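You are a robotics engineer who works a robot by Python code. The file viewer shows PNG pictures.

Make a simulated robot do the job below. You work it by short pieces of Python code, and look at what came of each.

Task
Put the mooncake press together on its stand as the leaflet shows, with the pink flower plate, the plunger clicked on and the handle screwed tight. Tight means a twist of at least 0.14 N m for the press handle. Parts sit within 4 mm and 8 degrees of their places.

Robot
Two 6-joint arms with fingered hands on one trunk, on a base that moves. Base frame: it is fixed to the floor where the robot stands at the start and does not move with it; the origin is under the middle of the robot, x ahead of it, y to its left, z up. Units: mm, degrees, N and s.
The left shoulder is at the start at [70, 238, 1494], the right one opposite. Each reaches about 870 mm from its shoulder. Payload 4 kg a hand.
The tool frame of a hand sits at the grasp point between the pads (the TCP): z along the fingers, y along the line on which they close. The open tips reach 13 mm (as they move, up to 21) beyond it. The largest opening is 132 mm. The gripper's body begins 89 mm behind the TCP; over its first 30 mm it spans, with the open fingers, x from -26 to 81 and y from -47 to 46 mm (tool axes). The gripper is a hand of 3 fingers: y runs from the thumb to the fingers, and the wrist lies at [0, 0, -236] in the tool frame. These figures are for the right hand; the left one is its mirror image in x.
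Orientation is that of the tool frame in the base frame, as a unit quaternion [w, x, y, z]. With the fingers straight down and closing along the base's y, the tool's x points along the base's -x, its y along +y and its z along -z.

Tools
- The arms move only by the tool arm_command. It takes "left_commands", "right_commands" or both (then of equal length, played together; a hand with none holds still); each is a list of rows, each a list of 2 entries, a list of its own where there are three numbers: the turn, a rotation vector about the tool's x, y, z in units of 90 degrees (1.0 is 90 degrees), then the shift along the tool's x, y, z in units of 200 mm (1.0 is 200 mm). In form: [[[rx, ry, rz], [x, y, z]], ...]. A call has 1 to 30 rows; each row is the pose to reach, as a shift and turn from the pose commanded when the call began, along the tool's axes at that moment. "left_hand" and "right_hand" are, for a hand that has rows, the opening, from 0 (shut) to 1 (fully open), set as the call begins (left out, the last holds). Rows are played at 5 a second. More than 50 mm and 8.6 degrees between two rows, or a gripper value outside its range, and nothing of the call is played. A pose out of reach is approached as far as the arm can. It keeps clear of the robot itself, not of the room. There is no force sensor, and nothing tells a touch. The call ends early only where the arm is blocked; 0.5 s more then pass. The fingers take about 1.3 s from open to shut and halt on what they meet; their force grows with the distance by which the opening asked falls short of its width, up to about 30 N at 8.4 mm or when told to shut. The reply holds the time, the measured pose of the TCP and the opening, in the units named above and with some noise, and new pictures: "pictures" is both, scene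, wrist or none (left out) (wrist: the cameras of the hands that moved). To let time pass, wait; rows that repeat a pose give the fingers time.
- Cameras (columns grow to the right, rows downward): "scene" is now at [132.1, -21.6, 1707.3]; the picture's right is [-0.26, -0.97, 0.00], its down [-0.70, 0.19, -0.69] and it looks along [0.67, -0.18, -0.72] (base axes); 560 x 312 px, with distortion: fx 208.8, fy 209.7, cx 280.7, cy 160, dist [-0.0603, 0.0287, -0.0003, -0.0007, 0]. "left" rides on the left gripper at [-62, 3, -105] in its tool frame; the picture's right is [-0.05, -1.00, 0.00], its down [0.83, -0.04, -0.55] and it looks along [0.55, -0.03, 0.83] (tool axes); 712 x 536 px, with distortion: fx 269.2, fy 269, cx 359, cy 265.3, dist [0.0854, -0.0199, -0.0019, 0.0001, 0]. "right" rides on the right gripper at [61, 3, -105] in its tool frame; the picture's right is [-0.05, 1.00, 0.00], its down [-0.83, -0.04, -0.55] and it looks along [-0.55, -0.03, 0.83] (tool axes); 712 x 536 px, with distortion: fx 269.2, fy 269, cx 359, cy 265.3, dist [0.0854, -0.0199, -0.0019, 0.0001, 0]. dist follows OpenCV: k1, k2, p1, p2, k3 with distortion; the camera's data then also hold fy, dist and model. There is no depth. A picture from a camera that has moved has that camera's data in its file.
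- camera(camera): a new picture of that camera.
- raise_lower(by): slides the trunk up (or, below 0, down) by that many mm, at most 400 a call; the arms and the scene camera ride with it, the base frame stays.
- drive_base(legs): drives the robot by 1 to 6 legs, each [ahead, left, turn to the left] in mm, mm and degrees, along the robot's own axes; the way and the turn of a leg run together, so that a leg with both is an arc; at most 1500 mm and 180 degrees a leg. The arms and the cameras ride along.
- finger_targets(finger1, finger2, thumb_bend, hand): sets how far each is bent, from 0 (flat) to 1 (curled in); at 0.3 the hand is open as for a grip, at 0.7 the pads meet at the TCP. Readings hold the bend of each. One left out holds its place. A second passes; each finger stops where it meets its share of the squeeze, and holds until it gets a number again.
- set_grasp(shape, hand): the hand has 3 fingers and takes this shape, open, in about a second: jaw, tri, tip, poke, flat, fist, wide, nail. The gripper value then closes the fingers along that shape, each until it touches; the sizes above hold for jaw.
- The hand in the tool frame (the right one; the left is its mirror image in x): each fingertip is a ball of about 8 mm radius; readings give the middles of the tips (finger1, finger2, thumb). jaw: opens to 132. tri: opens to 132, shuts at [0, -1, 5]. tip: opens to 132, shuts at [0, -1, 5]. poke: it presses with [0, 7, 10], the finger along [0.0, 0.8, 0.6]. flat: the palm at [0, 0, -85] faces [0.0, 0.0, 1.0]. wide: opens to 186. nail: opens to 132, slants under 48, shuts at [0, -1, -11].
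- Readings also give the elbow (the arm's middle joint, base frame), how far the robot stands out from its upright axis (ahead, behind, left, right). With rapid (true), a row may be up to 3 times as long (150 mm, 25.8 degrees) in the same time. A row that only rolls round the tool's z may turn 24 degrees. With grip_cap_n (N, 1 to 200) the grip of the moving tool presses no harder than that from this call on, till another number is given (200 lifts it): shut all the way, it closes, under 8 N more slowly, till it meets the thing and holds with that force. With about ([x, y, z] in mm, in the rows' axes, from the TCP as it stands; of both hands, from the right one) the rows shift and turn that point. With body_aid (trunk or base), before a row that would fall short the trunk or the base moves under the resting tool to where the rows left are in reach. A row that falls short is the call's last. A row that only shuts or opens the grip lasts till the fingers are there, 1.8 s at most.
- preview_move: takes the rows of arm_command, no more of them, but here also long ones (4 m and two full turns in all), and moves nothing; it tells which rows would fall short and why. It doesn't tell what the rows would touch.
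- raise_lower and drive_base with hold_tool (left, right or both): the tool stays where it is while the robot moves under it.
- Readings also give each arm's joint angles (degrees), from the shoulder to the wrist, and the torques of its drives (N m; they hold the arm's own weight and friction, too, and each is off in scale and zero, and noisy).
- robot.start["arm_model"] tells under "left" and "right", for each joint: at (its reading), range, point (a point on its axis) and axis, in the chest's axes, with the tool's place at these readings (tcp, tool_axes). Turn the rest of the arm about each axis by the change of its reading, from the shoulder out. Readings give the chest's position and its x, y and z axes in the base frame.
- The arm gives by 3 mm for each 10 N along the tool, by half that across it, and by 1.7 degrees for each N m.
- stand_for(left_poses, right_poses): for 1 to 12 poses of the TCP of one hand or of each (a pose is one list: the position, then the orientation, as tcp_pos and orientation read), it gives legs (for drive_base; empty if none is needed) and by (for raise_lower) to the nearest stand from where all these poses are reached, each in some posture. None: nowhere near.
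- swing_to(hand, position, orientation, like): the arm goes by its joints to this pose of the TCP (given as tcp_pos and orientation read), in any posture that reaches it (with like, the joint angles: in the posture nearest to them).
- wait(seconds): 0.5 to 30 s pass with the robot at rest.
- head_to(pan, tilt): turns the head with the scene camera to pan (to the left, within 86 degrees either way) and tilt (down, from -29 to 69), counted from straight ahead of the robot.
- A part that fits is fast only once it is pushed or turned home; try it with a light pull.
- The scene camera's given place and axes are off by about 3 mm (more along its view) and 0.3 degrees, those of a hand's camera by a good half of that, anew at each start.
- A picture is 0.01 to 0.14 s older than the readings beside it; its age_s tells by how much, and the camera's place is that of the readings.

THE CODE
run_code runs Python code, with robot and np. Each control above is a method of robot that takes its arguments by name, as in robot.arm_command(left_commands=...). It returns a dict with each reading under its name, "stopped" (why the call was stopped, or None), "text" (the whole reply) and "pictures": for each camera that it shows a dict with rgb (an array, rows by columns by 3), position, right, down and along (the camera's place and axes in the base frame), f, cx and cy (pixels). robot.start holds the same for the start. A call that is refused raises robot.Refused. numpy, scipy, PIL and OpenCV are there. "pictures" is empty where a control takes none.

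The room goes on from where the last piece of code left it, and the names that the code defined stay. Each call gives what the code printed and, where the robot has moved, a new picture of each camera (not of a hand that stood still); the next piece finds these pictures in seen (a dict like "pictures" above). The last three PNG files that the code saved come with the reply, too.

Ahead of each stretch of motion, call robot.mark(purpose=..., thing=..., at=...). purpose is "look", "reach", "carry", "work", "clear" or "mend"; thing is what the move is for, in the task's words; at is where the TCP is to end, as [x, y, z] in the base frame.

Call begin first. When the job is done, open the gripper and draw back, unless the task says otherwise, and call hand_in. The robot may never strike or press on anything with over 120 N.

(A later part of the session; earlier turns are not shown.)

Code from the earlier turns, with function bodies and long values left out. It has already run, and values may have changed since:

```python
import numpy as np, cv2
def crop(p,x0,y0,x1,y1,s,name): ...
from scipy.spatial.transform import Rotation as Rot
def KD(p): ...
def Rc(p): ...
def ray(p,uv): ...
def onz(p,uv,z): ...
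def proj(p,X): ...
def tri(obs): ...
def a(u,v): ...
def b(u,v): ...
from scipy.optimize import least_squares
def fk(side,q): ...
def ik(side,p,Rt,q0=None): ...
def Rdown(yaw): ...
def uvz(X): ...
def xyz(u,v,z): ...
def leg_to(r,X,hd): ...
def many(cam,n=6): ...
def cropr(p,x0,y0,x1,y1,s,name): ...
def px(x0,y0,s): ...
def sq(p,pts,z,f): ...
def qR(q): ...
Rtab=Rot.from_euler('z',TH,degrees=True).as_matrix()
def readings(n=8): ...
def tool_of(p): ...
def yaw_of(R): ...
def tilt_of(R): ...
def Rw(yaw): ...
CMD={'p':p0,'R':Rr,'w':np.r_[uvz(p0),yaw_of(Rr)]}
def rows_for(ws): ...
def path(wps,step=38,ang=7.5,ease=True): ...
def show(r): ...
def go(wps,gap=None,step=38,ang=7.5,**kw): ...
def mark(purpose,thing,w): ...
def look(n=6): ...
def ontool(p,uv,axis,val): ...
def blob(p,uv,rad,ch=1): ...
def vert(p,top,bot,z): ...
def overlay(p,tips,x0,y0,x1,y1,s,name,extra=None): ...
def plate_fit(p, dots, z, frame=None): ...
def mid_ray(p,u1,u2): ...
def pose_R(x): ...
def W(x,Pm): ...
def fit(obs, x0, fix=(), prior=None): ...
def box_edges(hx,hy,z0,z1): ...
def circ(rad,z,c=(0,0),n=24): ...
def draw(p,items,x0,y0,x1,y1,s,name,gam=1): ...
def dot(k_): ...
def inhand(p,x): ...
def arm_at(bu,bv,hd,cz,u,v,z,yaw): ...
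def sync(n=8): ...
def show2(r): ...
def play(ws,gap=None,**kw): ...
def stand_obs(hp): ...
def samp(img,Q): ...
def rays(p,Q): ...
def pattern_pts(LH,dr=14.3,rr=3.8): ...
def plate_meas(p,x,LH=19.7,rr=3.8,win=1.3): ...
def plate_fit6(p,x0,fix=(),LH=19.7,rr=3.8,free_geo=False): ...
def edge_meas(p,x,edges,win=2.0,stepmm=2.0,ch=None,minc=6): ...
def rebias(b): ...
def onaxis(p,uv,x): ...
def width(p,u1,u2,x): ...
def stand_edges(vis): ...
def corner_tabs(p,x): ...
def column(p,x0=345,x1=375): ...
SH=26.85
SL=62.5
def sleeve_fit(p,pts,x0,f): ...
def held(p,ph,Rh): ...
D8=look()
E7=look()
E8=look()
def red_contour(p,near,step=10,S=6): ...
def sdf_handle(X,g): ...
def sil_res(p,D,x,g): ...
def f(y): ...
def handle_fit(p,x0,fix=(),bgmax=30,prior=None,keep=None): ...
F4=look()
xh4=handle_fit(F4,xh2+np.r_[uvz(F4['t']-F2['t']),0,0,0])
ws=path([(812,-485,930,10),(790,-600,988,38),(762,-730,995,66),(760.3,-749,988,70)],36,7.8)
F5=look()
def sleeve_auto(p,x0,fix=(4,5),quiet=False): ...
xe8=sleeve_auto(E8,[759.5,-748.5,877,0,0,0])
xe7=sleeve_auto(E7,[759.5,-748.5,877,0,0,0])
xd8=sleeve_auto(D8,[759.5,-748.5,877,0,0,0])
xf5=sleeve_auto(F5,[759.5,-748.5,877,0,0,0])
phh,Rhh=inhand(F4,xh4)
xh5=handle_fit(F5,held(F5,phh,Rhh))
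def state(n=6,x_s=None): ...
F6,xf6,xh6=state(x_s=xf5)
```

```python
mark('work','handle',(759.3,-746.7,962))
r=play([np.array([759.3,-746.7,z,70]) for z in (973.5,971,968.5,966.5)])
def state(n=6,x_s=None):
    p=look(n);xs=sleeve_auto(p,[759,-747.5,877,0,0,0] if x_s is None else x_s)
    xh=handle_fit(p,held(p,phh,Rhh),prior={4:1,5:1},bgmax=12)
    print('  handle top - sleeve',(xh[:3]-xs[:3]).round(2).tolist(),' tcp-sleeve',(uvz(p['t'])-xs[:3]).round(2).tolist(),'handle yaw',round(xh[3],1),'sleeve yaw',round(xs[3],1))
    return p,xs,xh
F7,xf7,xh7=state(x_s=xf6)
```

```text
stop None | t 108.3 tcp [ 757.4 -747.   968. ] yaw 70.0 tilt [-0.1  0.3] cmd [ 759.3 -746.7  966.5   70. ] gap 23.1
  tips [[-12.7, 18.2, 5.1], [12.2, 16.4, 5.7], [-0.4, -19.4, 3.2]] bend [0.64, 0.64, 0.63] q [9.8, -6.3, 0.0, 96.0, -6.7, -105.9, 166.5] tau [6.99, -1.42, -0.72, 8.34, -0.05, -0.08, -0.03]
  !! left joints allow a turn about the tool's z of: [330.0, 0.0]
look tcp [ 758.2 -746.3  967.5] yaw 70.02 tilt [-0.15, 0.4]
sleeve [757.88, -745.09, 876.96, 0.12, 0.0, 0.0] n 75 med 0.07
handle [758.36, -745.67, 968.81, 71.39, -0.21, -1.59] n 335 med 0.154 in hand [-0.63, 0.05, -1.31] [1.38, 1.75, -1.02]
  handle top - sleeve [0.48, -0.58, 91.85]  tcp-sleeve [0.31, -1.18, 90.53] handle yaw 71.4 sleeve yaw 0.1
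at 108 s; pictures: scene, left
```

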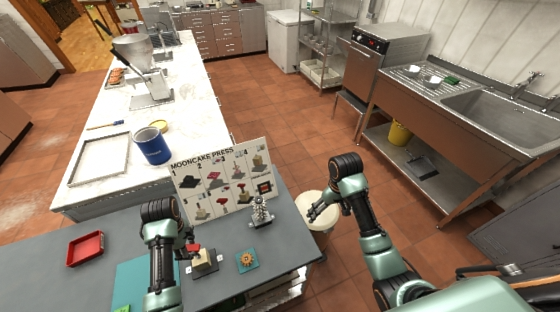

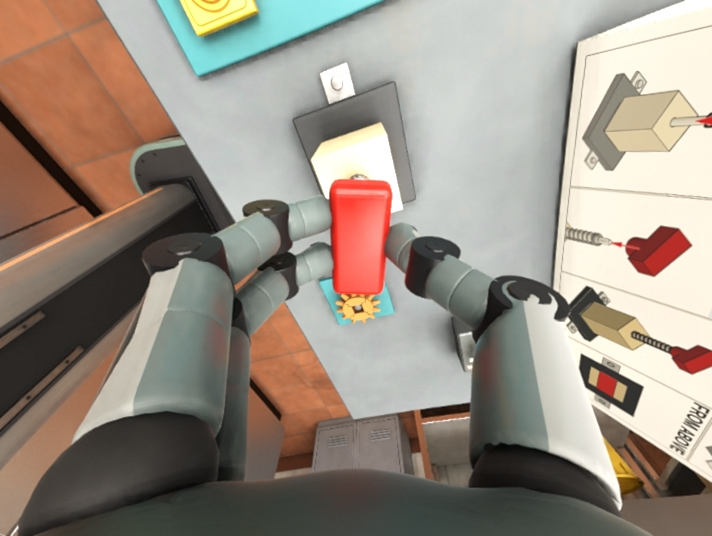

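```python
r=play([np.array([759.1,-746.5,z,70]) for z in (965,963.5,962.5)])
F8,xf8,xh8=state(x_s=xf7)
```

```text
stop None | t 109.2 tcp [ 757.3 -745.7  962.6] yaw 69.9 tilt [-0.3  0.4] cmd [ 759.1 -746.5  962.5   70. ] gap 23.0
  tips [[-12.7, 18.2, 5.1], [12.2, 16.4, 5.7], [0.2, -20.1, 3.1]] bend [0.64, 0.64, 0.63] q [9.5, -6.1, 0.0, 95.5, -6.5, -105.2, 166.6] tau [7.47, -0.8, -0.81, 8.46, 0.07, 0.03, 0.01]
  !! left joints allow a turn about the tool's z of: [330.0, 0.0]
look tcp [ 757.6 -745.9  961.3] yaw 69.98 tilt [-0.13, 0.35]
sleeve [757.73, -745.2, 875.37, 0.0, 0.0, 0.0] n 74 med 0.07
handle [757.8, -745.25, 962.56, 71.31, -0.26, -2.18] n 338 med 0.168 in hand [-0.65, 0.07, -1.22] [1.36, 2.24, -1.23]
  handle top - sleeve [0.07, -0.05, 87.18]  tcp-sleeve [-0.1, -0.68, 85.96] handle yaw 71.3 sleeve yaw 0.0
at 109 s; pictures: scene, left
```

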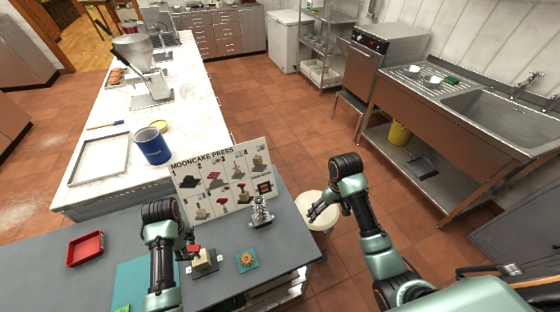

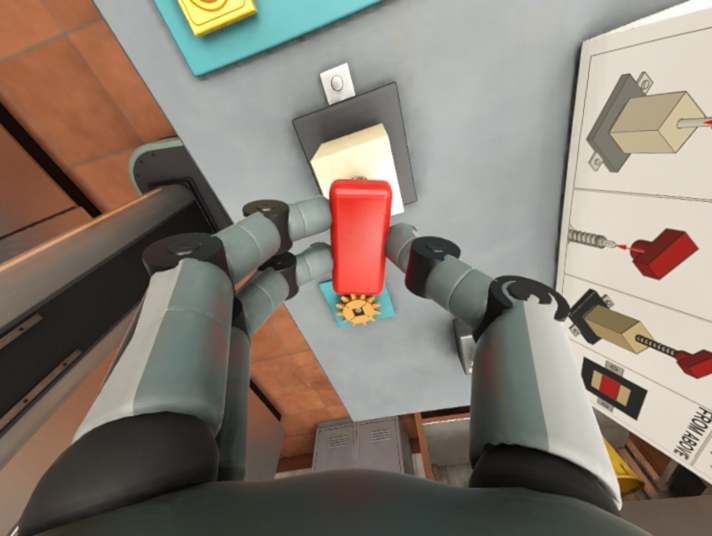

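```python
r=play([np.array([759.1,-746.5,z,70]) for z in (961,959.3)])
F9,xf9,xh9=state(x_s=xf8)
```

```text
stop None | t 109.6 tcp [ 757.5 -745.8  962.2] yaw 70.0 tilt [0.1 0.1] cmd [ 759.1 -746.5  959.3   70. ] gap 23.1
  tips [[-12.7, 18.2, 5.1], [12.2, 16.4, 5.7], [0.2, -20.1, 3.1]] bend [0.64, 0.65, 0.63] q [9.3, -6.0, 0.0, 95.6, -6.3, -104.8, 166.6] tau [6.17, -0.46, -0.76, 7.39, 0.22, 0.09, 0.01]
  !! left joints allow a turn about the tool's z of: [330.0, 0.0]
look tcp [ 757.6 -747.   962.9] yaw 70.03 tilt [0.28, 0.07]
sleeve [758.12, -746.53, 877.5, 0.07, 0.0, 0.0] n 74 med 0.07
handle [757.85, -746.32, 964.27, 71.35, -0.57, -2.97] n 333 med 0.179 in hand [-0.75, 0.02, -1.37] [1.37, 2.75, -1.31]
  handle top - sleeve [-0.27, 0.21, 86.77]  tcp-sleeve [-0.5, -0.5, 85.4] handle yaw 71.3 sleeve yaw 0.1
at 110 s; pictures: scene
```

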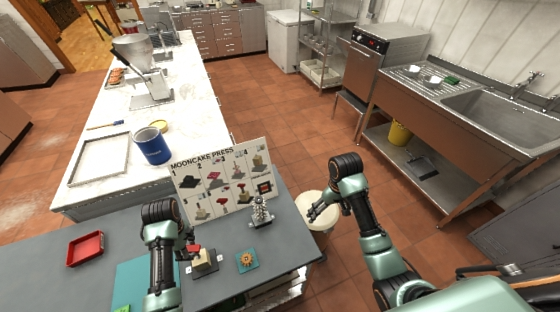

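```python
ECC=2.0
def cs(y): return np.array([np.cos(np.radians(y)),np.sin(np.radians(y))])
AX=CMD['w'][:2]-ECC*cs(70);print(AX)
def turn(y1,z1=None,dy=15,gap=None,**kw):
    y0,z0=CMD['w'][3],CMD['w'][2];z1=z0 if z1 is None else z1;n=max(1,int(np.ceil(abs(y1-y0)/dy)))
    return play([np.r_[AX+ECC*cs(y0+(y1-y0)*s),z0+(z1-z0)*s,y0+(y1-y0)*s] for s in np.arange(1,n+1)/n],gap,**kw)
def rows_for(ws):
    out=[]
    for w in ws:
        rv=Rot.from_matrix(CMD['R'].T@Rw(w[3])).as_rotvec()
        if abs(w[3]-CMD['w'][3])>170: rv=np.array([0,0,-np.radians(w[3]-CMD['w'][3])])
        out.append([(rv/(np.pi/2)).tolist(),(CMD['R'].T@(xyz(*w[:3])-CMD['p'])/200).tolist()])
    return out
mark('work','handle',(AX[0],AX[1],958))
r=turn(-60,959.0,gap=0,grip_cap_n=10)
G1,xs_,xh_=state(x_s=np.r_[757.3+2.6*cs(-60)[0],-748.2+2.6*cs(-60)[1],877,0,0,0])
```

```text
[ 758.4 -748.4]
stop None | t 111.9 tcp [ 758.1 -749.5  962.5] yaw -60.0 tilt [0.2 0.3] cmd [ 759.4 -750.1  959.   -60. ] gap 23.0
  tips [[-12.0, 18.8, 5.3], [11.4, 18.2, 4.9], [0.6, -19.9, 3.9]] bend [0.64, 0.64, 0.63] q [9.4, -6.7, 0.0, 95.4, -7.1, -104.4, 36.6] tau [5.66, -1.03, -0.56, 7.0, -0.05, -0.2, -0.01]
  !! left joints allow a turn about the tool's z of: [200.0, -130.0]
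look tcp [ 759.6 -750.4  961. ] yaw -59.9 tilt [0.28, 0.15]
sleeve [760.6, -751.61, 876.7, -2.22, 0.0, 0.0] n 70 med 0.12
handle [760.03, -750.98, 962.71, -58.18, 0.51, 1.27] n 283 med 0.125 in hand [-0.75, 0.1, -1.69] [1.73, 1.36, -0.12]
  handle top - sleeve [-0.57, 0.63, 86.01]  tcp-sleeve [-1.02, 1.24, 84.32] handle yaw -58.2 sleeve yaw -2.2
at 112 s; pictures: scene, left
```

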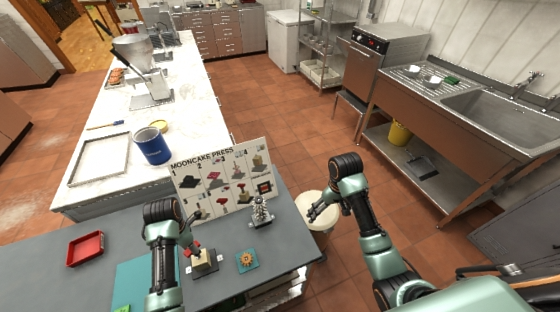

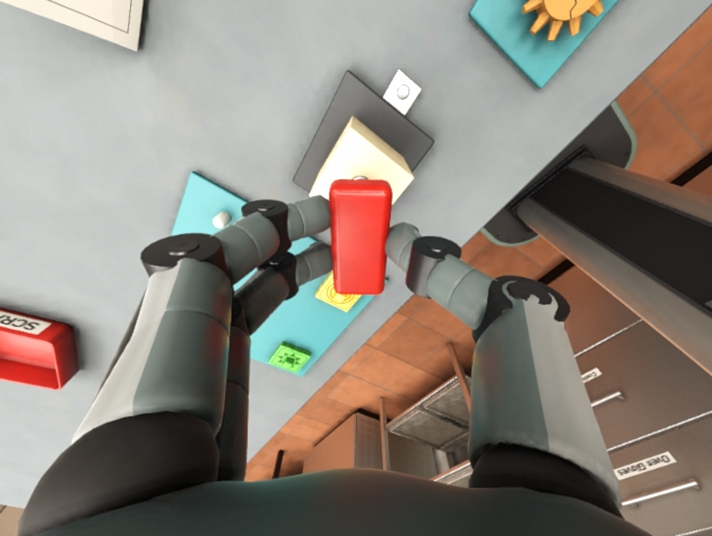

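```python
def guess(y): return np.r_[757.6+2.6*cs(y)[0],-748.6+2.6*cs(y)[1],877,-2,0,0]
r=turn(-165,958.6)
G2,xs_,xh_=state(x_s=guess(-165))
```

```text
stop None | t 113.6 tcp [ 755.5 -749.1  961.8] yaw -165.0 tilt [0.2 0.1] cmd [ 756.5 -748.9  958.6 -165. ] gap 22.6
  tips [[-12.0, 18.8, 5.3], [11.4, 18.2, 4.9], [0.6, -19.9, 3.9]] bend [0.64, 0.64, 0.63] q [8.8, -6.6, 0.0, 96.0, -6.8, -104.4, -68.4] tau [5.38, -0.91, -0.86, 5.36, -0.44, -0.33, -0.02]
  !! left joints allow a turn about the tool's z of: [100.0, -240.0]
look tcp [ 755.6 -751.   962.4] yaw -164.92 tilt [0.33, 0.19]
sleeve [755.52, -752.01, 878.49, -3.42, 0.0, 0.0] n 23 med 0.05
handle [754.62, -751.23, 964.58, -162.85, -2.18, 0.91] n 244 med 0.058 in hand [-0.98, 0.0, -2.13] [2.05, 1.98, -0.22]
  handle top - sleeve [-0.9, 0.78, 86.08]  tcp-sleeve [0.06, 1.04, 83.96] handle yaw -162.9 sleeve yaw -3.4
at 114 s; pictures: scene, left
```

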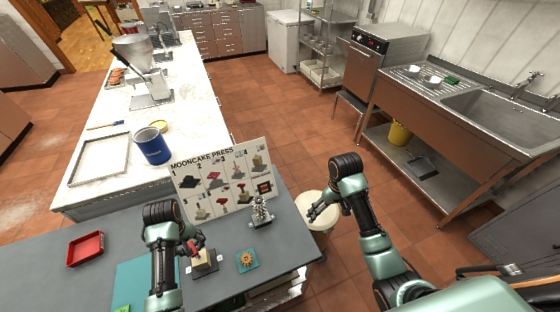

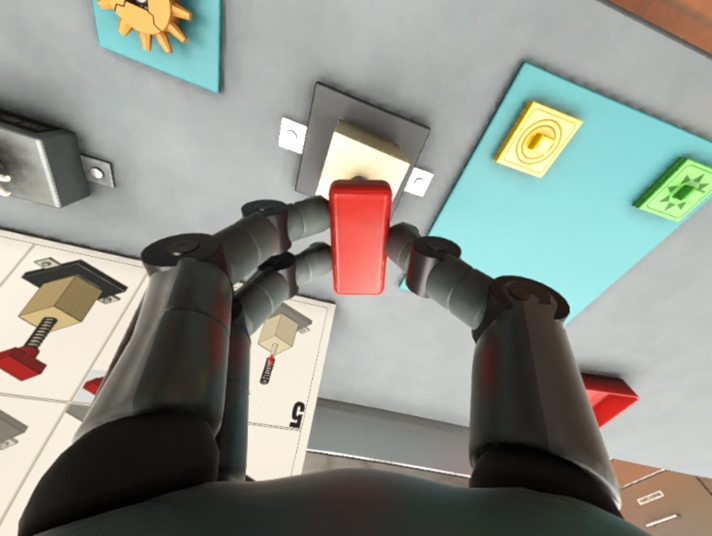

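```python
import inspect
def sleeve_auto(p,x0,fix=(4,5),quiet=False):
    x=np.array(x0,float);rgb=p['rgb'].astype(float);G=rgb[...,:2].mean(2)
    for win in (5,2,1.5):
        o=(Rtab@pose_R(x)).T@(p['position']-xyz(*x[:3]));obs=[]
        vis={0:o[0]>SH,1:o[1]<-SH,2:o[0]<-SH,3:o[1]>SH};C=[(SH,SH),(SH,-SH),(-SH,-SH),(-SH,SH)];cen=proj(p,W(x,(0,0,-25)))[0];E=[]
        for i in range(4):
            A,B=C[i],C[(i+1)%4]
            E.append(((*A,0),(*B,0)) if not vis[i] else ((*A,-SL),(*B,-SL)))
            if vis[i]!=vis[(i-1)%4]: E.append(((*A,0),(*A,-SL)))
        for A,B in E:
            A=np.array(A,float);B=np.array(B,float)
            for t in np.linspace(.06,.94,24):
                c0=A+(B-A)*t;q0,q1=proj(p,W(x,[c0,c0+(B-A)*.01]));tt=(q1-q0)/np.linalg.norm(q1-q0);nn=np.array([-tt[1],tt[0]]);nn*=np.sign(nn@(q0-cen))
                ts=np.linspace(-win,win,41);Q=q0+ts[:,None]*nn;gv=-np.gradient(samp(G,Q),ts);i=gv.argmax()
                if not(1<i<39) or gv[i]<7: continue
                ci=rgb[tuple(np.round(Q[i]-2.5*nn).astype(int)[::-1])];co=rgb[tuple(np.round(Q[i]+2.5*nn).astype(int)[::-1])]
                if (ci[0]>235 or ci[0]-ci[2]>18) and ci[1]>.75*ci[0] and ci[0]>=ci[1]-2 and abs(co[0]-co[1])<9 and co[1]<ci[1]-12: obs.append((p,'l',(A,B),Q[i]))
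        fr=[i for i in range(6) if i not in fix];D=rays(p,[o_[3] for o_ in obs]);As=np.array([o_[2][0] for o_ in obs]);Bs=np.array([o_[2][1] for o_ in obs])
        def f(y):
            xx=x.copy();xx[fr]=y;n=np.cross(W(xx,As)-p['position'],W(xx,Bs)-p['position']);return 269*(n*D).sum(1)/np.linalg.norm(n,axis=1)
        s=least_squares(f,x[fr],loss='cauchy',f_scale=.4);x[fr]=s.x
    if not quiet: print('sleeve',x.round(2).tolist(),'n',len(obs),'med',round(float(np.median(np.abs(s.fun))),2))
    return x
for p,y in [(F8,70),(F9,70),(G1,-60),(G2,-165)]:
    xs=sleeve_auto(p,guess(y));print('  tcp-sleeve',(uvz(p['t'])-xs[:3]).round(2).tolist())
    # ends of the handle in the picture
    rgb=p['rgb'].astype(float);ch=rgb[...,0]-(rgb[...,1]+rgb[...,2])/2
    v=ch[275,325:395];v=cv2.resize(v[None],(700,1),interpolation=cv2.INTER_CUBIC)[0];i=np.where(v>v.max()/2)[0]
    v2=ch[198,325:400];v2=cv2.resize(v2[None],(750,1),interpolation=cv2.INTER_CUBIC)[0];j=np.where(v2>v2.max()/2)[0];print('  widths',(i[-1]-i[0])/10,(j[-1]-j[0])/10)
draw(G2,[(xs,box_edges(SH,SH,-SL,0),(0,0,255))],280,70,440,230,8,'a.png',gam=.8)
S8=many('scene');crop(S8,165,215,245,290,14,'b.png')
```

```text
sleeve [757.72, -745.21, 875.34, -0.0, 0.0, 0.0] n 112 med 0.07
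  tcp-sleeve [-0.08, -0.67, 86.0]
  widths 51.0 61.6
sleeve [758.13, -746.53, 877.57, 0.03, 0.0, 0.0] n 111 med 0.07
  tcp-sleeve [-0.51, -0.5, 85.32]
  widths 51.2 61.8
sleeve [760.6, -751.61, 876.74, -2.21, 0.0, 0.0] n 106 med 0.12
  tcp-sleeve [-1.03, 1.23, 84.29]
  widths 51.1 61.6
sleeve [755.86, -752.05, 878.77, -3.15, 0.0, 0.0] n 64 med 0.1
  tcp-sleeve [-0.27, 1.08, 83.67]
  widths 52.1 61.9
at 114 s; pictures: a.png, b.png
```

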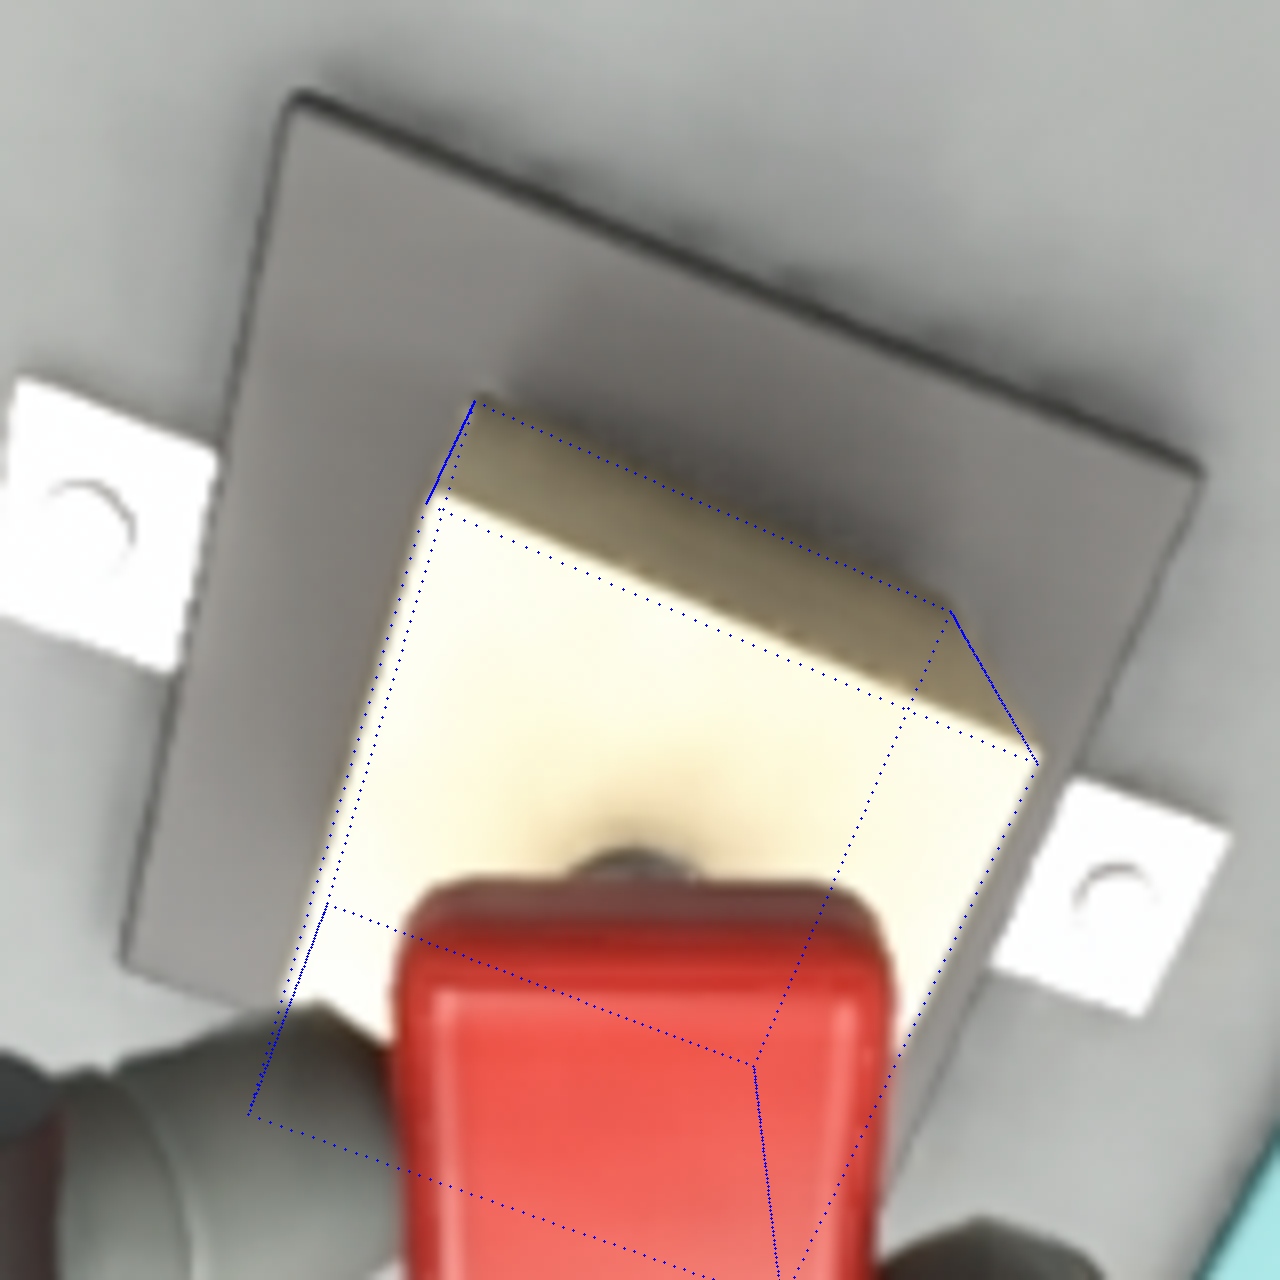

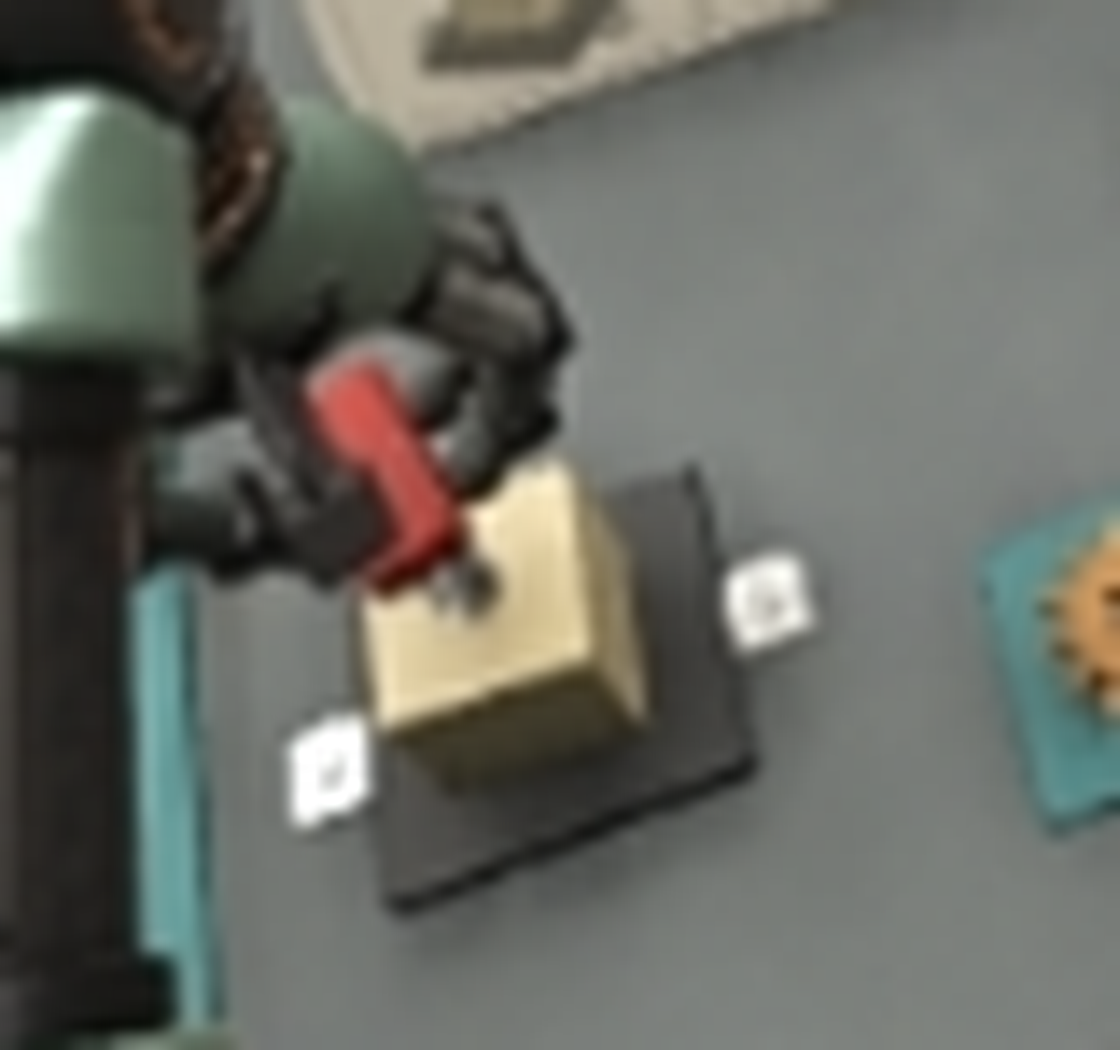

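```python
r=turn(-262,958.8)
G3,xs_,xh_=state(x_s=guess(-262))
```

```text
stop None | t 115.4 tcp [ 757.1 -745.7  960.8] yaw 98.0 tilt [-0.  -0.2] cmd [ 758.1 -746.4  958.8 -262. ] gap 22.6
  tips [[-12.0, 18.8, 5.3], [11.4, 18.2, 4.9], [0.6, -19.9, 3.9]] bend [0.64, 0.64, 0.63] q [9.2, -5.9, 0.0, 95.6, -5.9, -104.6, -165.1] tau [5.73, -0.11, -0.83, 7.17, -0.24, 0.04, -0.04]
  !! left joints allow a turn about the tool's z of: [0.0, -330.0]
look tcp [ 756.9 -746.1  961. ] yaw 98.2 tilt [0.18, -0.08]
sleeve [756.18, -745.7, 876.81, -3.19, 0.0, 0.0] n 102 med 0.12
handle [757.06, -745.3, 962.64, 100.27, 0.32, -2.31] n 260 med 0.073 in hand [-0.73, -0.28, -1.67] [2.05, 2.13, 0.81]
  handle top - sleeve [0.88, 0.4, 85.83]  tcp-sleeve [0.71, -0.36, 84.16] handle yaw 100.3 sleeve yaw -3.2
at 115 s; pictures: scene, left
```

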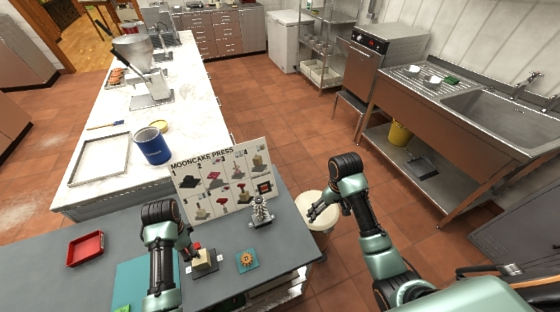

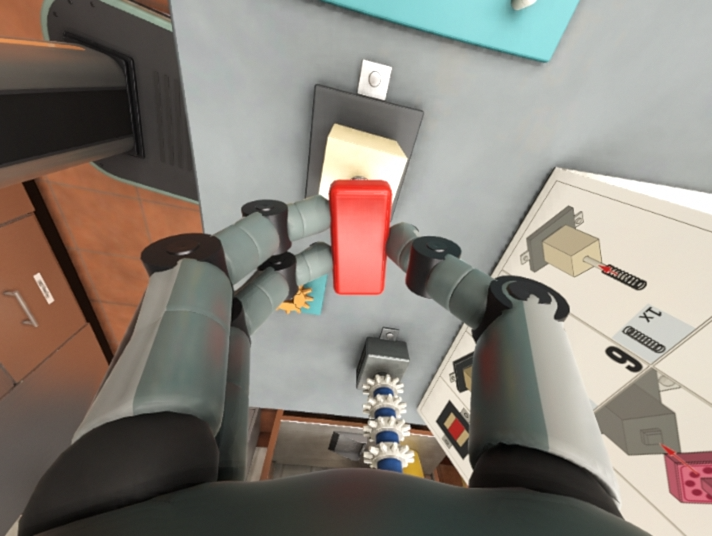

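```python
def rewind(y1,z1,gap=72):
    y0,z0=CMD['w'][3],CMD['w'][2];n=9;S=np.array([.06,.17,.3,.43,.56,.69,.82,.94,1])
    return play([CMD['w']]+[np.r_[AX+ECC*cs(y0+(y1-y0)*s),z0+(z1-z0)*min(1,3*s),y0+(y1-y0)*s] for s in S],gap)
mark('work','handle',(AX[0],AX[1],960))
r=rewind(-80.5,960)
G4=look();xs=sleeve_auto(G4,guess(-80));x0=xs+[0,0,86,0,0,0];x0[3]=-80
xh=handle_fit(G4,x0,bgmax=12,prior={4:.3,5:.3});print(xh[:3]-xs[:3],uvz(G4['t'])-xs[:3])
```

```text
stop None | t 118.9 tcp [ 757.8 -749.4  962.2] yaw -80.5 tilt [-0.2  0.3] cmd [ 758.7 -750.4  960.   -80.5] gap 71.4
  tips [[-11.7, 43.8, 6.2], [11.7, 42.4, 5.9], [0.1, -45.4, 3.8]] bend [0.48, 0.49, 0.48] q [9.5, -6.7, 0.0, 95.2, -7.1, -104.7, 16.0] tau [6.72, -1.78, -0.73, 8.6, -0.01, -0.02, 0.05]
  !! left joints allow a turn about the tool's z of: [180.0, -150.0]
look tcp [ 758.  -750.8  960.8] yaw -80.42 tilt [-0.21, 0.29]
sleeve [759.65, -752.19, 876.88, -2.49, 0.0, 0.0] n 112 med 0.07
handle [759.32, -752.23, 963.1, -79.58, 0.56, 1.16] n 338 med 0.085 in hand [-1.67, 1.05, -2.3] [0.84, 0.91, -0.21]
[-0.3 -0.  86.2] [-1.6  1.4 83.9]
at 119 s; pictures: scene, left
```

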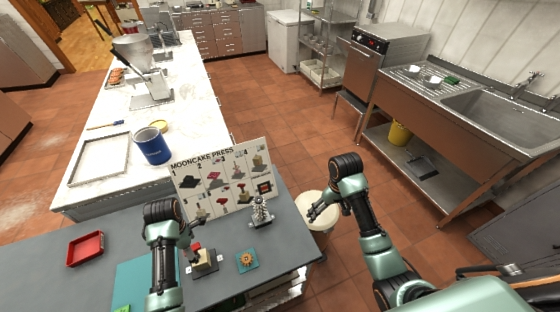

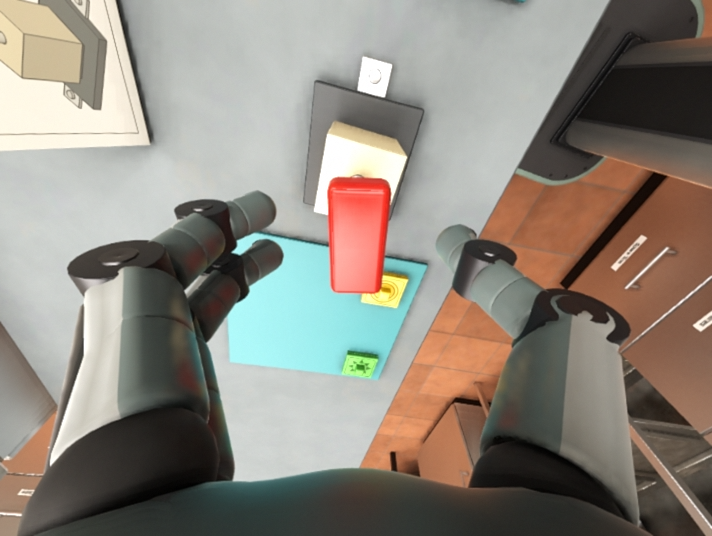

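```python
AX=np.array([759.2,-748.8]);ECC=1.3
def grip(y,z,cap):
    r=play([np.r_[AX+ECC*cs(y),z,y]]*8,gap=0,grip_cap_n=cap);return r
def stroke(y1,z1,chunk=60,lim=-0.09):
    while CMD['w'][3]>y1+.1:
        r=turn(max(y1,CMD['w'][3]-chunk),z1)
        if r['left_joint torques'][6]<lim: print('TORQUE');break
    return r
r=grip(-80,959.8,9)
if r['left_finger_gap']>25: r=robot.wait(seconds=.5);show(r)
r=stroke(-262,958.8,61)
G5,xs_,xh_=state(x_s=guess(CMD['w'][3]))
```

```text
stop None | t 121.0 tcp [ 757.2 -749.   961.3] yaw -80.0 tilt [-0.   0.4] cmd [ 759.4 -750.1  959.8  -80. ] gap 20.5
  tips [[-11.5, 19.8, 5.6], [11.6, 19.7, 5.9], [0.5, -21.2, 5.0]] bend [0.63, 0.63, 0.64] q [9.5, -6.7, 0.0, 95.1, -7.2, -104.5, 16.6] tau [7.08, -1.22, -0.72, 8.25, 0.03, -0.19, 0.01]
  !! left joints allow a turn about the tool's z of: [180.0, -150.0]
stop None | t 122.4 tcp [ 755.9 -749.6  960. ] yaw -141.1 tilt [0.1 0.4] cmd [ 758.2 -749.6  958.8 -141. ] gap 21.3
  tips [[-11.4, 18.5, 4.6], [11.4, 18.3, 5.4], [0.2, -20.4, 3.8]] bend [0.63, 0.64, 0.63] q [9.2, -6.7, 0.0, 95.3, -7.0, -104.3, -44.4] tau [5.74, -1.35, -0.56, 7.14, -0.21, -0.41, -0.01]
  !! left joints allow a turn about the tool's z of: [120.0, -210.0]
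stop None | t 123.8 tcp [ 756.8 -746.9  959.6] yaw 157.9 tilt [-0.  -0.1] cmd [ 758.  -748.3  958.8 -202. ] gap 21.4
  tips [[-11.4, 18.5, 4.6], [11.4, 18.3, 5.4], [0.2, -20.4, 3.8]] bend [0.63, 0.64, 0.63] q [9.1, -6.2, 0.0, 95.4, -6.2, -104.4, -105.3] tau [6.63, -0.3, -0.75, 7.16, -0.37, -0.09, 0.01]
  !! left joints allow a turn about the tool's z of: [60.0, -270.0]
stop None | t 125.1 tcp [ 758.2 -746.7  959.6] yaw 98.0 tilt [-0.1  0.2] cmd [ 759.  -747.5  958.8 -262. ] gap 21.4
  tips [[-11.4, 18.5, 4.6], [11.4, 18.3, 5.4], [0.2, -20.4, 3.8]] bend [0.63, 0.64, 0.63] q [9.4, -6.0, 0.0, 95.0, -6.2, -104.5, -165.1] tau [6.59, -0.82, -0.69, 7.63, -0.53, 0.02, -0.03]
  !! left joints allow a turn about the tool's z of: [0.0, -330.0]
look tcp [ 757.3 -746.4  959.6] yaw 98.17 tilt [-0.03, 0.2]
sleeve [755.93, -746.05, 877.81, -3.09, 0.0, 0.0] n 102 med 0.12
handle [756.97, -744.74, 962.57, 100.86, 0.43, -3.09] n 267 med 0.066 in hand [-1.67, 0.08, -2.93] [2.66, 3.2, 0.86]
  handle top - sleeve [1.04, 1.31, 84.76]  tcp-sleeve [1.36, -0.33, 81.82] handle yaw 100.9 sleeve yaw -3.1
at 125 s; pictures: scene, left
```

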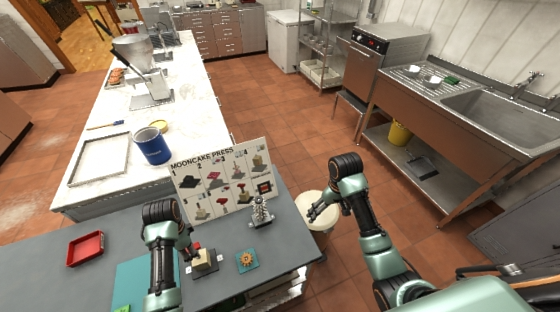

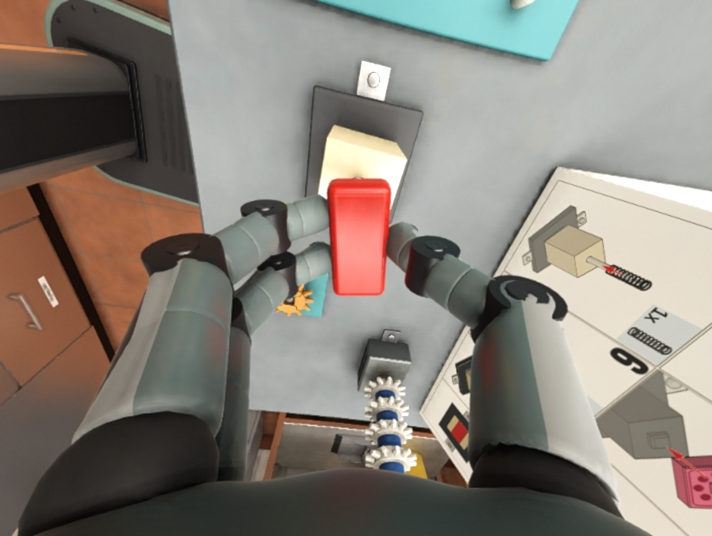

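```python
r=rewind(-79.5,959.2)
G6=look();xs=sleeve_auto(G6,guess(-80));x0=xs+[0,0,85,0,0,0];x0[3]=-80
xh=handle_fit(G6,x0,bgmax=12,prior={4:.3,5:.3});print(xh[:3]-xs[:3],uvz(G6['t'])-xs[:3])
r=grip(-79.3,959.0,9)
if r['left_finger_gap']>25: r=robot.wait(seconds=.5);show(r)
r=stroke(-262,958.2,37)
G7,xs_,xh_=state(x_s=guess(CMD['w'][3]))
```

```text
stop None | t 128.6 tcp [ 756.8 -747.8  959.1] yaw -79.4 tilt [-0.1  0.1] cmd [ 759.4 -750.1  959.2  -79.5] gap 71.7
  tips [[-12.3, 43.2, 5.8], [11.9, 44.4, 6.1], [0.5, -45.1, 4.5]] bend [0.48, 0.48, 0.48] q [9.3, -6.6, 0.0, 95.2, -6.9, -104.4, 17.4] tau [7.1, -1.61, -0.56, 8.36, 0.17, -0.07, -0.04]
  !! left joints allow a turn about the tool's z of: [190.0, -150.0]
look tcp [ 757.8 -748.3  959.2] yaw -79.16 tilt [-0.03, 0.17]
sleeve [759.43, -750.11, 876.46, -2.75, 0.0, 0.0] n 112 med 0.11
handle [758.99, -750.16, 961.9, -79.04, 0.33, 1.33] n 332 med 0.073 in hand [-2.0, 0.82, -2.67] [0.12, 1.2, -0.08]
[-0.4 -0.1 85.4] [-1.6  1.8 82.8]
stop None | t 130.7 tcp [ 757.  -747.8  958.7] yaw -79.5 tilt [0. 0.] cmd [ 759.4 -750.1  959.   -79.3] gap 20.9
  tips [[-12.3, 18.5, 6.3], [12.6, 19.0, 6.0], [-0.7, -20.4, 4.4]] bend [0.63, 0.63, 0.63] q [9.3, -6.6, 0.0, 95.1, -6.8, -104.2, 17.2] tau [7.19, -1.56, -0.66, 7.69, 0.1, -0.18, 0.01]
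  !! left joints allow a turn about the tool's z of: [190.0, -150.0]
stop None | t 131.7 tcp [ 757.7 -748.9  959.2] yaw -116.4 tilt [0.  0.3] cmd [ 758.6 -750.   958.2 -116.3] gap 20.8
  tips [[-11.5, 19.7, 4.8], [11.6, 17.0, 6.2], [0.0, -20.1, 4.2]] bend [0.63, 0.64, 0.63] q [9.3, -6.6, 0.0, 95.0, -7.0, -104.2, -19.8] tau [7.71, -1.42, -0.85, 8.11, -0.01, -0.06, -0.05]
  !! left joints allow a turn about the tool's z of: [150.0, -190.0]
stop None | t 132.8 tcp [ 757.5 -749.2  958.6] yaw -153.2 tilt [0.1 0.2] cmd [ 758.  -749.4  958.2 -153.3] gap 20.8
  tips [[-11.5, 19.7, 4.8], [11.6, 17.0, 6.2], [0.0, -20.1, 4.2]] bend [0.63, 0.64, 0.63] q [9.0, -6.7, 0.0, 95.4, -7.1, -104.1, -56.7] tau [6.68, -1.22, -0.74, 8.31, -0.02, -0.41, -0.02]
  !! left joints allow a turn about the tool's z of: [110.0, -220.0]
stop None | t 133.9 tcp [ 756.1 -749.3  958.7] yaw 169.3 tilt [ 0.1 -0. ] cmd [ 757.9 -748.6  958.2 -190.3] gap 20.9
  tips [[-11.5, 19.7, 4.8], [11.6, 17.0, 6.2], [0.0, -20.1, 4.2]] bend [0.63, 0.64, 0.63] q [9.0, -6.4, 0.0, 95.4, -6.5, -104.1, -94.0] tau [6.73, -1.26, -0.69, 8.27, -0.2, -0.21, -0.02]
  !! left joints allow a turn about the tool's z of: [70.0, -260.0]
stop None | t 134.9 tcp [ 756.6 -747.3  958.8] yaw 132.6 tilt [-0.1 -0.2] cmd [ 758.3 -747.8  958.2 -227.3] gap 20.9
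  tips [[-11.5, 19.7, 4.8], [11.6, 17.0, 6.2], [0.0, -20.1, 4.2]] bend [0.63, 0.64, 0.63] q [9.2, -6.0, 0.0, 95.1, -5.9, -104.3, -130.6] tau [8.04, -1.08, -0.74, 8.19, -0.2, -0.16, -0.02]
  !! left joints allow a turn about the tool's z of: [40.0, -300.0]
stop None | t 136.0 tcp [ 756.9 -747.2  958.6] yaw 97.7 tilt [-0.3  0.2] cmd [ 759.  -747.5  958.2 -262. ] gap 20.9
  tips [[-11.5, 19.7, 4.8], [11.6, 17.0, 6.2], [0.0, -20.1, 4.2]] bend [0.63, 0.64, 0.63] q [9.4, -6.2, 0.0, 94.9, -6.4, -104.3, -165.6] tau [7.8, -0.89, -0.77, 8.25, -0.33, -0.17, -0.05]
  !! left joints allow a turn about the tool's z of: [0.0, -330.0]
look tcp [ 757.  -747.7  957.9] yaw 97.77 tilt [-0.1, 0.26]
sleeve [755.59, -746.27, 876.39, -3.76, 0.0, 0.0] n 103 med 0.12
handle [756.48, -745.88, 961.21, 99.44, 0.33, -2.24] n 262 med 0.071 in hand [-1.87, 0.29, -3.35] [1.64, 2.44, 0.56]
  handle top - sleeve [0.89, 0.39, 84.82]  tcp-sleeve [1.42, -1.41, 81.47] handle yaw 99.4 sleeve yaw -3.8
at 136 s; pictures: scene
```

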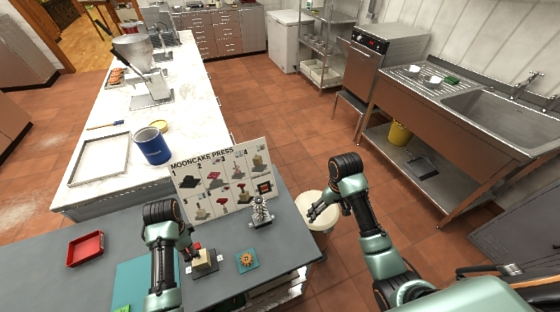

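```python
r=rewind(-80.5,958.8)
G8=look();xs=sleeve_auto(G8,guess(-80));x0=xs+[0,0,85,0,0,0];x0[3]=-80
xh=handle_fit(G8,x0,bgmax=12,prior={4:.3,5:.3});print(xh[:3]-xs[:3],uvz(G8['t'])-xs[:3])
print([robot.wait(seconds=.5)['left_joint torques'][6] for i in range(1)])
```

```text
stop None | t 139.4 tcp [ 757.1 -749.5  959.2] yaw -80.4 tilt [ 0.2 -0. ] cmd [ 759.4 -750.1  958.8  -80.5] gap 71.7
  tips [[-11.4, 44.0, 4.2], [11.9, 44.2, 5.1], [-0.2, -44.2, 4.6]] bend [0.48, 0.48, 0.49] q [9.2, -6.4, 0.0, 95.1, -6.5, -104.1, 16.5] tau [6.88, -0.86, -0.76, 8.59, 0.16, -0.06, -0.01]
  !! left joints allow a turn about the tool's z of: [180.0, -150.0]
look tcp [ 756.8 -749.6  957.7] yaw -80.2 tilt [0.05, -0.05]
sleeve [758.04, -751.75, 876.2, -2.89, 0.0, 0.0] n 111 med 0.12
handle [757.58, -751.64, 961.17, -80.19, 0.48, 1.13] n 341 med 0.073 in hand [-2.18, 0.42, -3.48] [0.03, 1.25, -0.32]
[-0.5  0.1 85. ] [-1.2  2.2 81.5]
[-0.05]
at 140 s; pictures: scene, left
```

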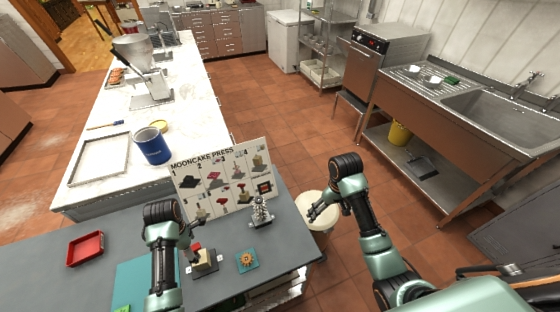

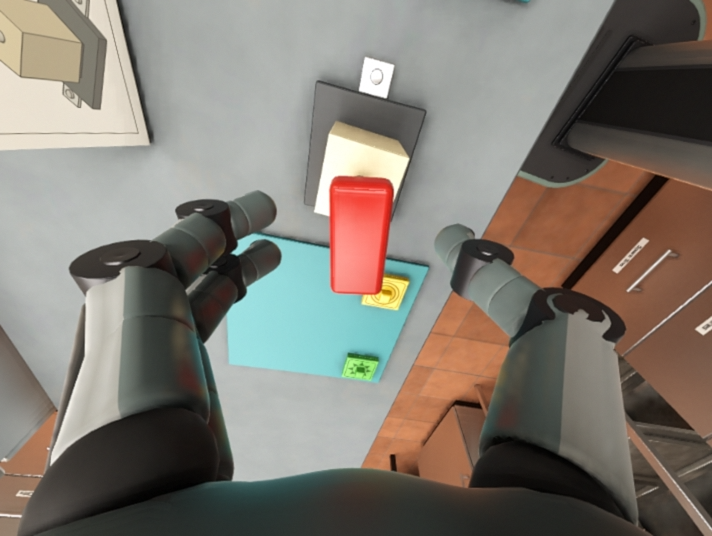

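```python
r=grip(-80.3,958.8,9)
if r['left_finger_gap']>25: r=robot.wait(seconds=.5);show(r)
r=stroke(-262,958.0,46)
G9,xs_,xh_=state(x_s=guess(CMD['w'][3]))
```

```text
stop None | t 142.0 tcp [ 757.1 -749.4  959.3] yaw -80.5 tilt [ 0.2 -0. ] cmd [ 759.4 -750.1  958.8  -80.3] gap 21.5
  tips [[-11.3, 20.4, 6.1], [12.0, 20.2, 4.6], [-0.5, -21.0, 5.0]] bend [0.63, 0.63, 0.63] q [9.2, -6.4, 0.0, 95.1, -6.5, -104.0, 16.2] tau [7.44, -0.9, -0.71, 7.97, 0.17, -0.11, 0.01]
  !! left joints allow a turn about the tool's z of: [180.0, -150.0]
stop None | t 143.3 tcp [ 757.5 -747.6  959.1] yaw -126.5 tilt [0. 0.] cmd [ 758.4 -749.8  958.  -126.3] gap 20.8
  tips [[-11.7, 18.5, 4.4], [12.5, 18.6, 4.7], [-0.7, -19.3, 4.4]] bend [0.63, 0.63, 0.64] q [9.1, -6.4, 0.0, 95.2, -6.4, -104.1, -29.8] tau [7.4, -0.72, -0.92, 8.32, 0.23, -0.17, 0.0]
  !! left joints allow a turn about the tool's z of: [140.0, -200.0]
stop None | t 144.5 tcp [ 756.6 -748.   958.4] yaw -172.4 tilt [-0.1  0.2] cmd [ 757.9 -749.   958.  -172.3] gap 20.8
  tips [[-11.7, 18.5, 4.4], [12.5, 18.6, 4.7], [-0.7, -19.3, 4.4]] bend [0.63, 0.63, 0.64] q [9.1, -6.5, 0.0, 95.1, -6.9, -104.1, -75.9] tau [7.01, -0.56, -0.84, 8.89, -0.1, -0.22, -0.04]
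  !! left joints allow a turn about the tool's z of: [90.0, -240.0]
stop None | t 145.6 tcp [ 756.8 -747.5  957.8] yaw 141.5 tilt [-0.2  0.1] cmd [ 758.2 -748.   958.  -218.3] gap 20.8
  tips [[-11.7, 18.5, 4.4], [12.5, 18.6, 4.7], [-0.7, -19.3, 4.4]] bend [0.63, 0.63, 0.64] q [9.4, -6.2, 0.0, 94.8, -6.4, -104.2, -121.6] tau [8.03, -1.44, -0.78, 8.1, -0.31, -0.17, -0.04]
  !! left joints allow a turn about the tool's z of: [50.0, -290.0]
stop None | t 146.6 tcp [ 756.8 -747.   958. ] yaw 97.8 tilt [0.1 0.1] cmd [ 759.  -747.5  958.  -262. ] gap 19.8
  tips [[-12.2, 18.7, 7.0], [12.5, 18.6, 4.7], [0.7, -19.2, 5.0]] bend [0.63, 0.63, 0.64] q [9.1, -6.1, 0.0, 95.1, -6.2, -104.0, -165.4] tau [6.96, -1.24, -0.63, 8.61, -0.27, -0.06, -0.09]
  !! left joints allow a turn about the tool's z of: [0.0, -330.0]
look tcp [ 757.3 -747.6  957.9] yaw 97.87 tilt [0.18, 0.02]
sleeve [755.86, -746.51, 877.19, -3.69, 0.0, 0.0] n 101 med 0.06
handle [756.43, -745.27, 961.02, 98.45, -0.01, -2.69] n 266 med 0.074 in hand [-2.46, 0.54, -3.16] [0.57, 2.66, 0.54]
  handle top - sleeve [0.57, 1.24, 83.84]  tcp-sleeve [1.45, -1.12, 80.68] handle yaw 98.4 sleeve yaw -3.7
at 147 s; pictures: scene, left
```

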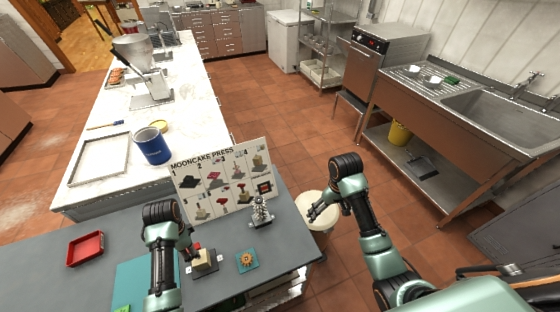

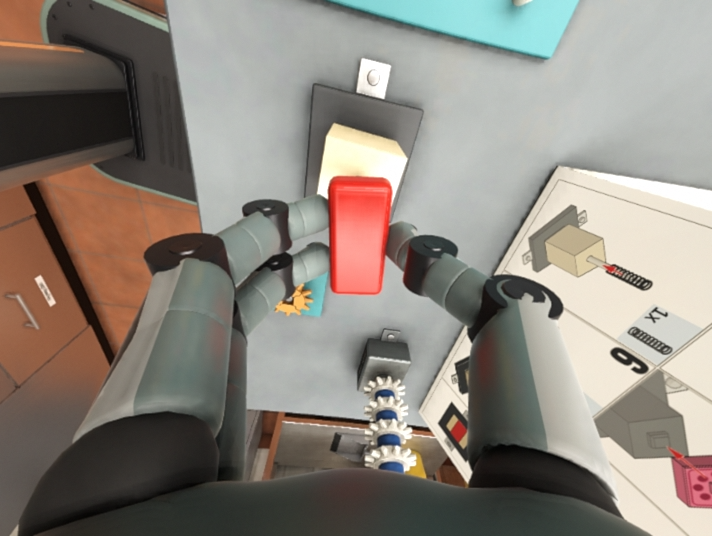

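```python
def tq(n=8):
    v=[robot.wait(seconds=.5)['left_joint torques'][6] for i in range(n)];print('q7 torque',v,'mean',round(float(np.mean(v)),3));return np.mean(v)
tq(6)
```

```text
q7 torque [0.0, 0.0, -0.02, 0.0, -0.03, -0.05] mean -0.017
at 150 s; pictures: scene
```

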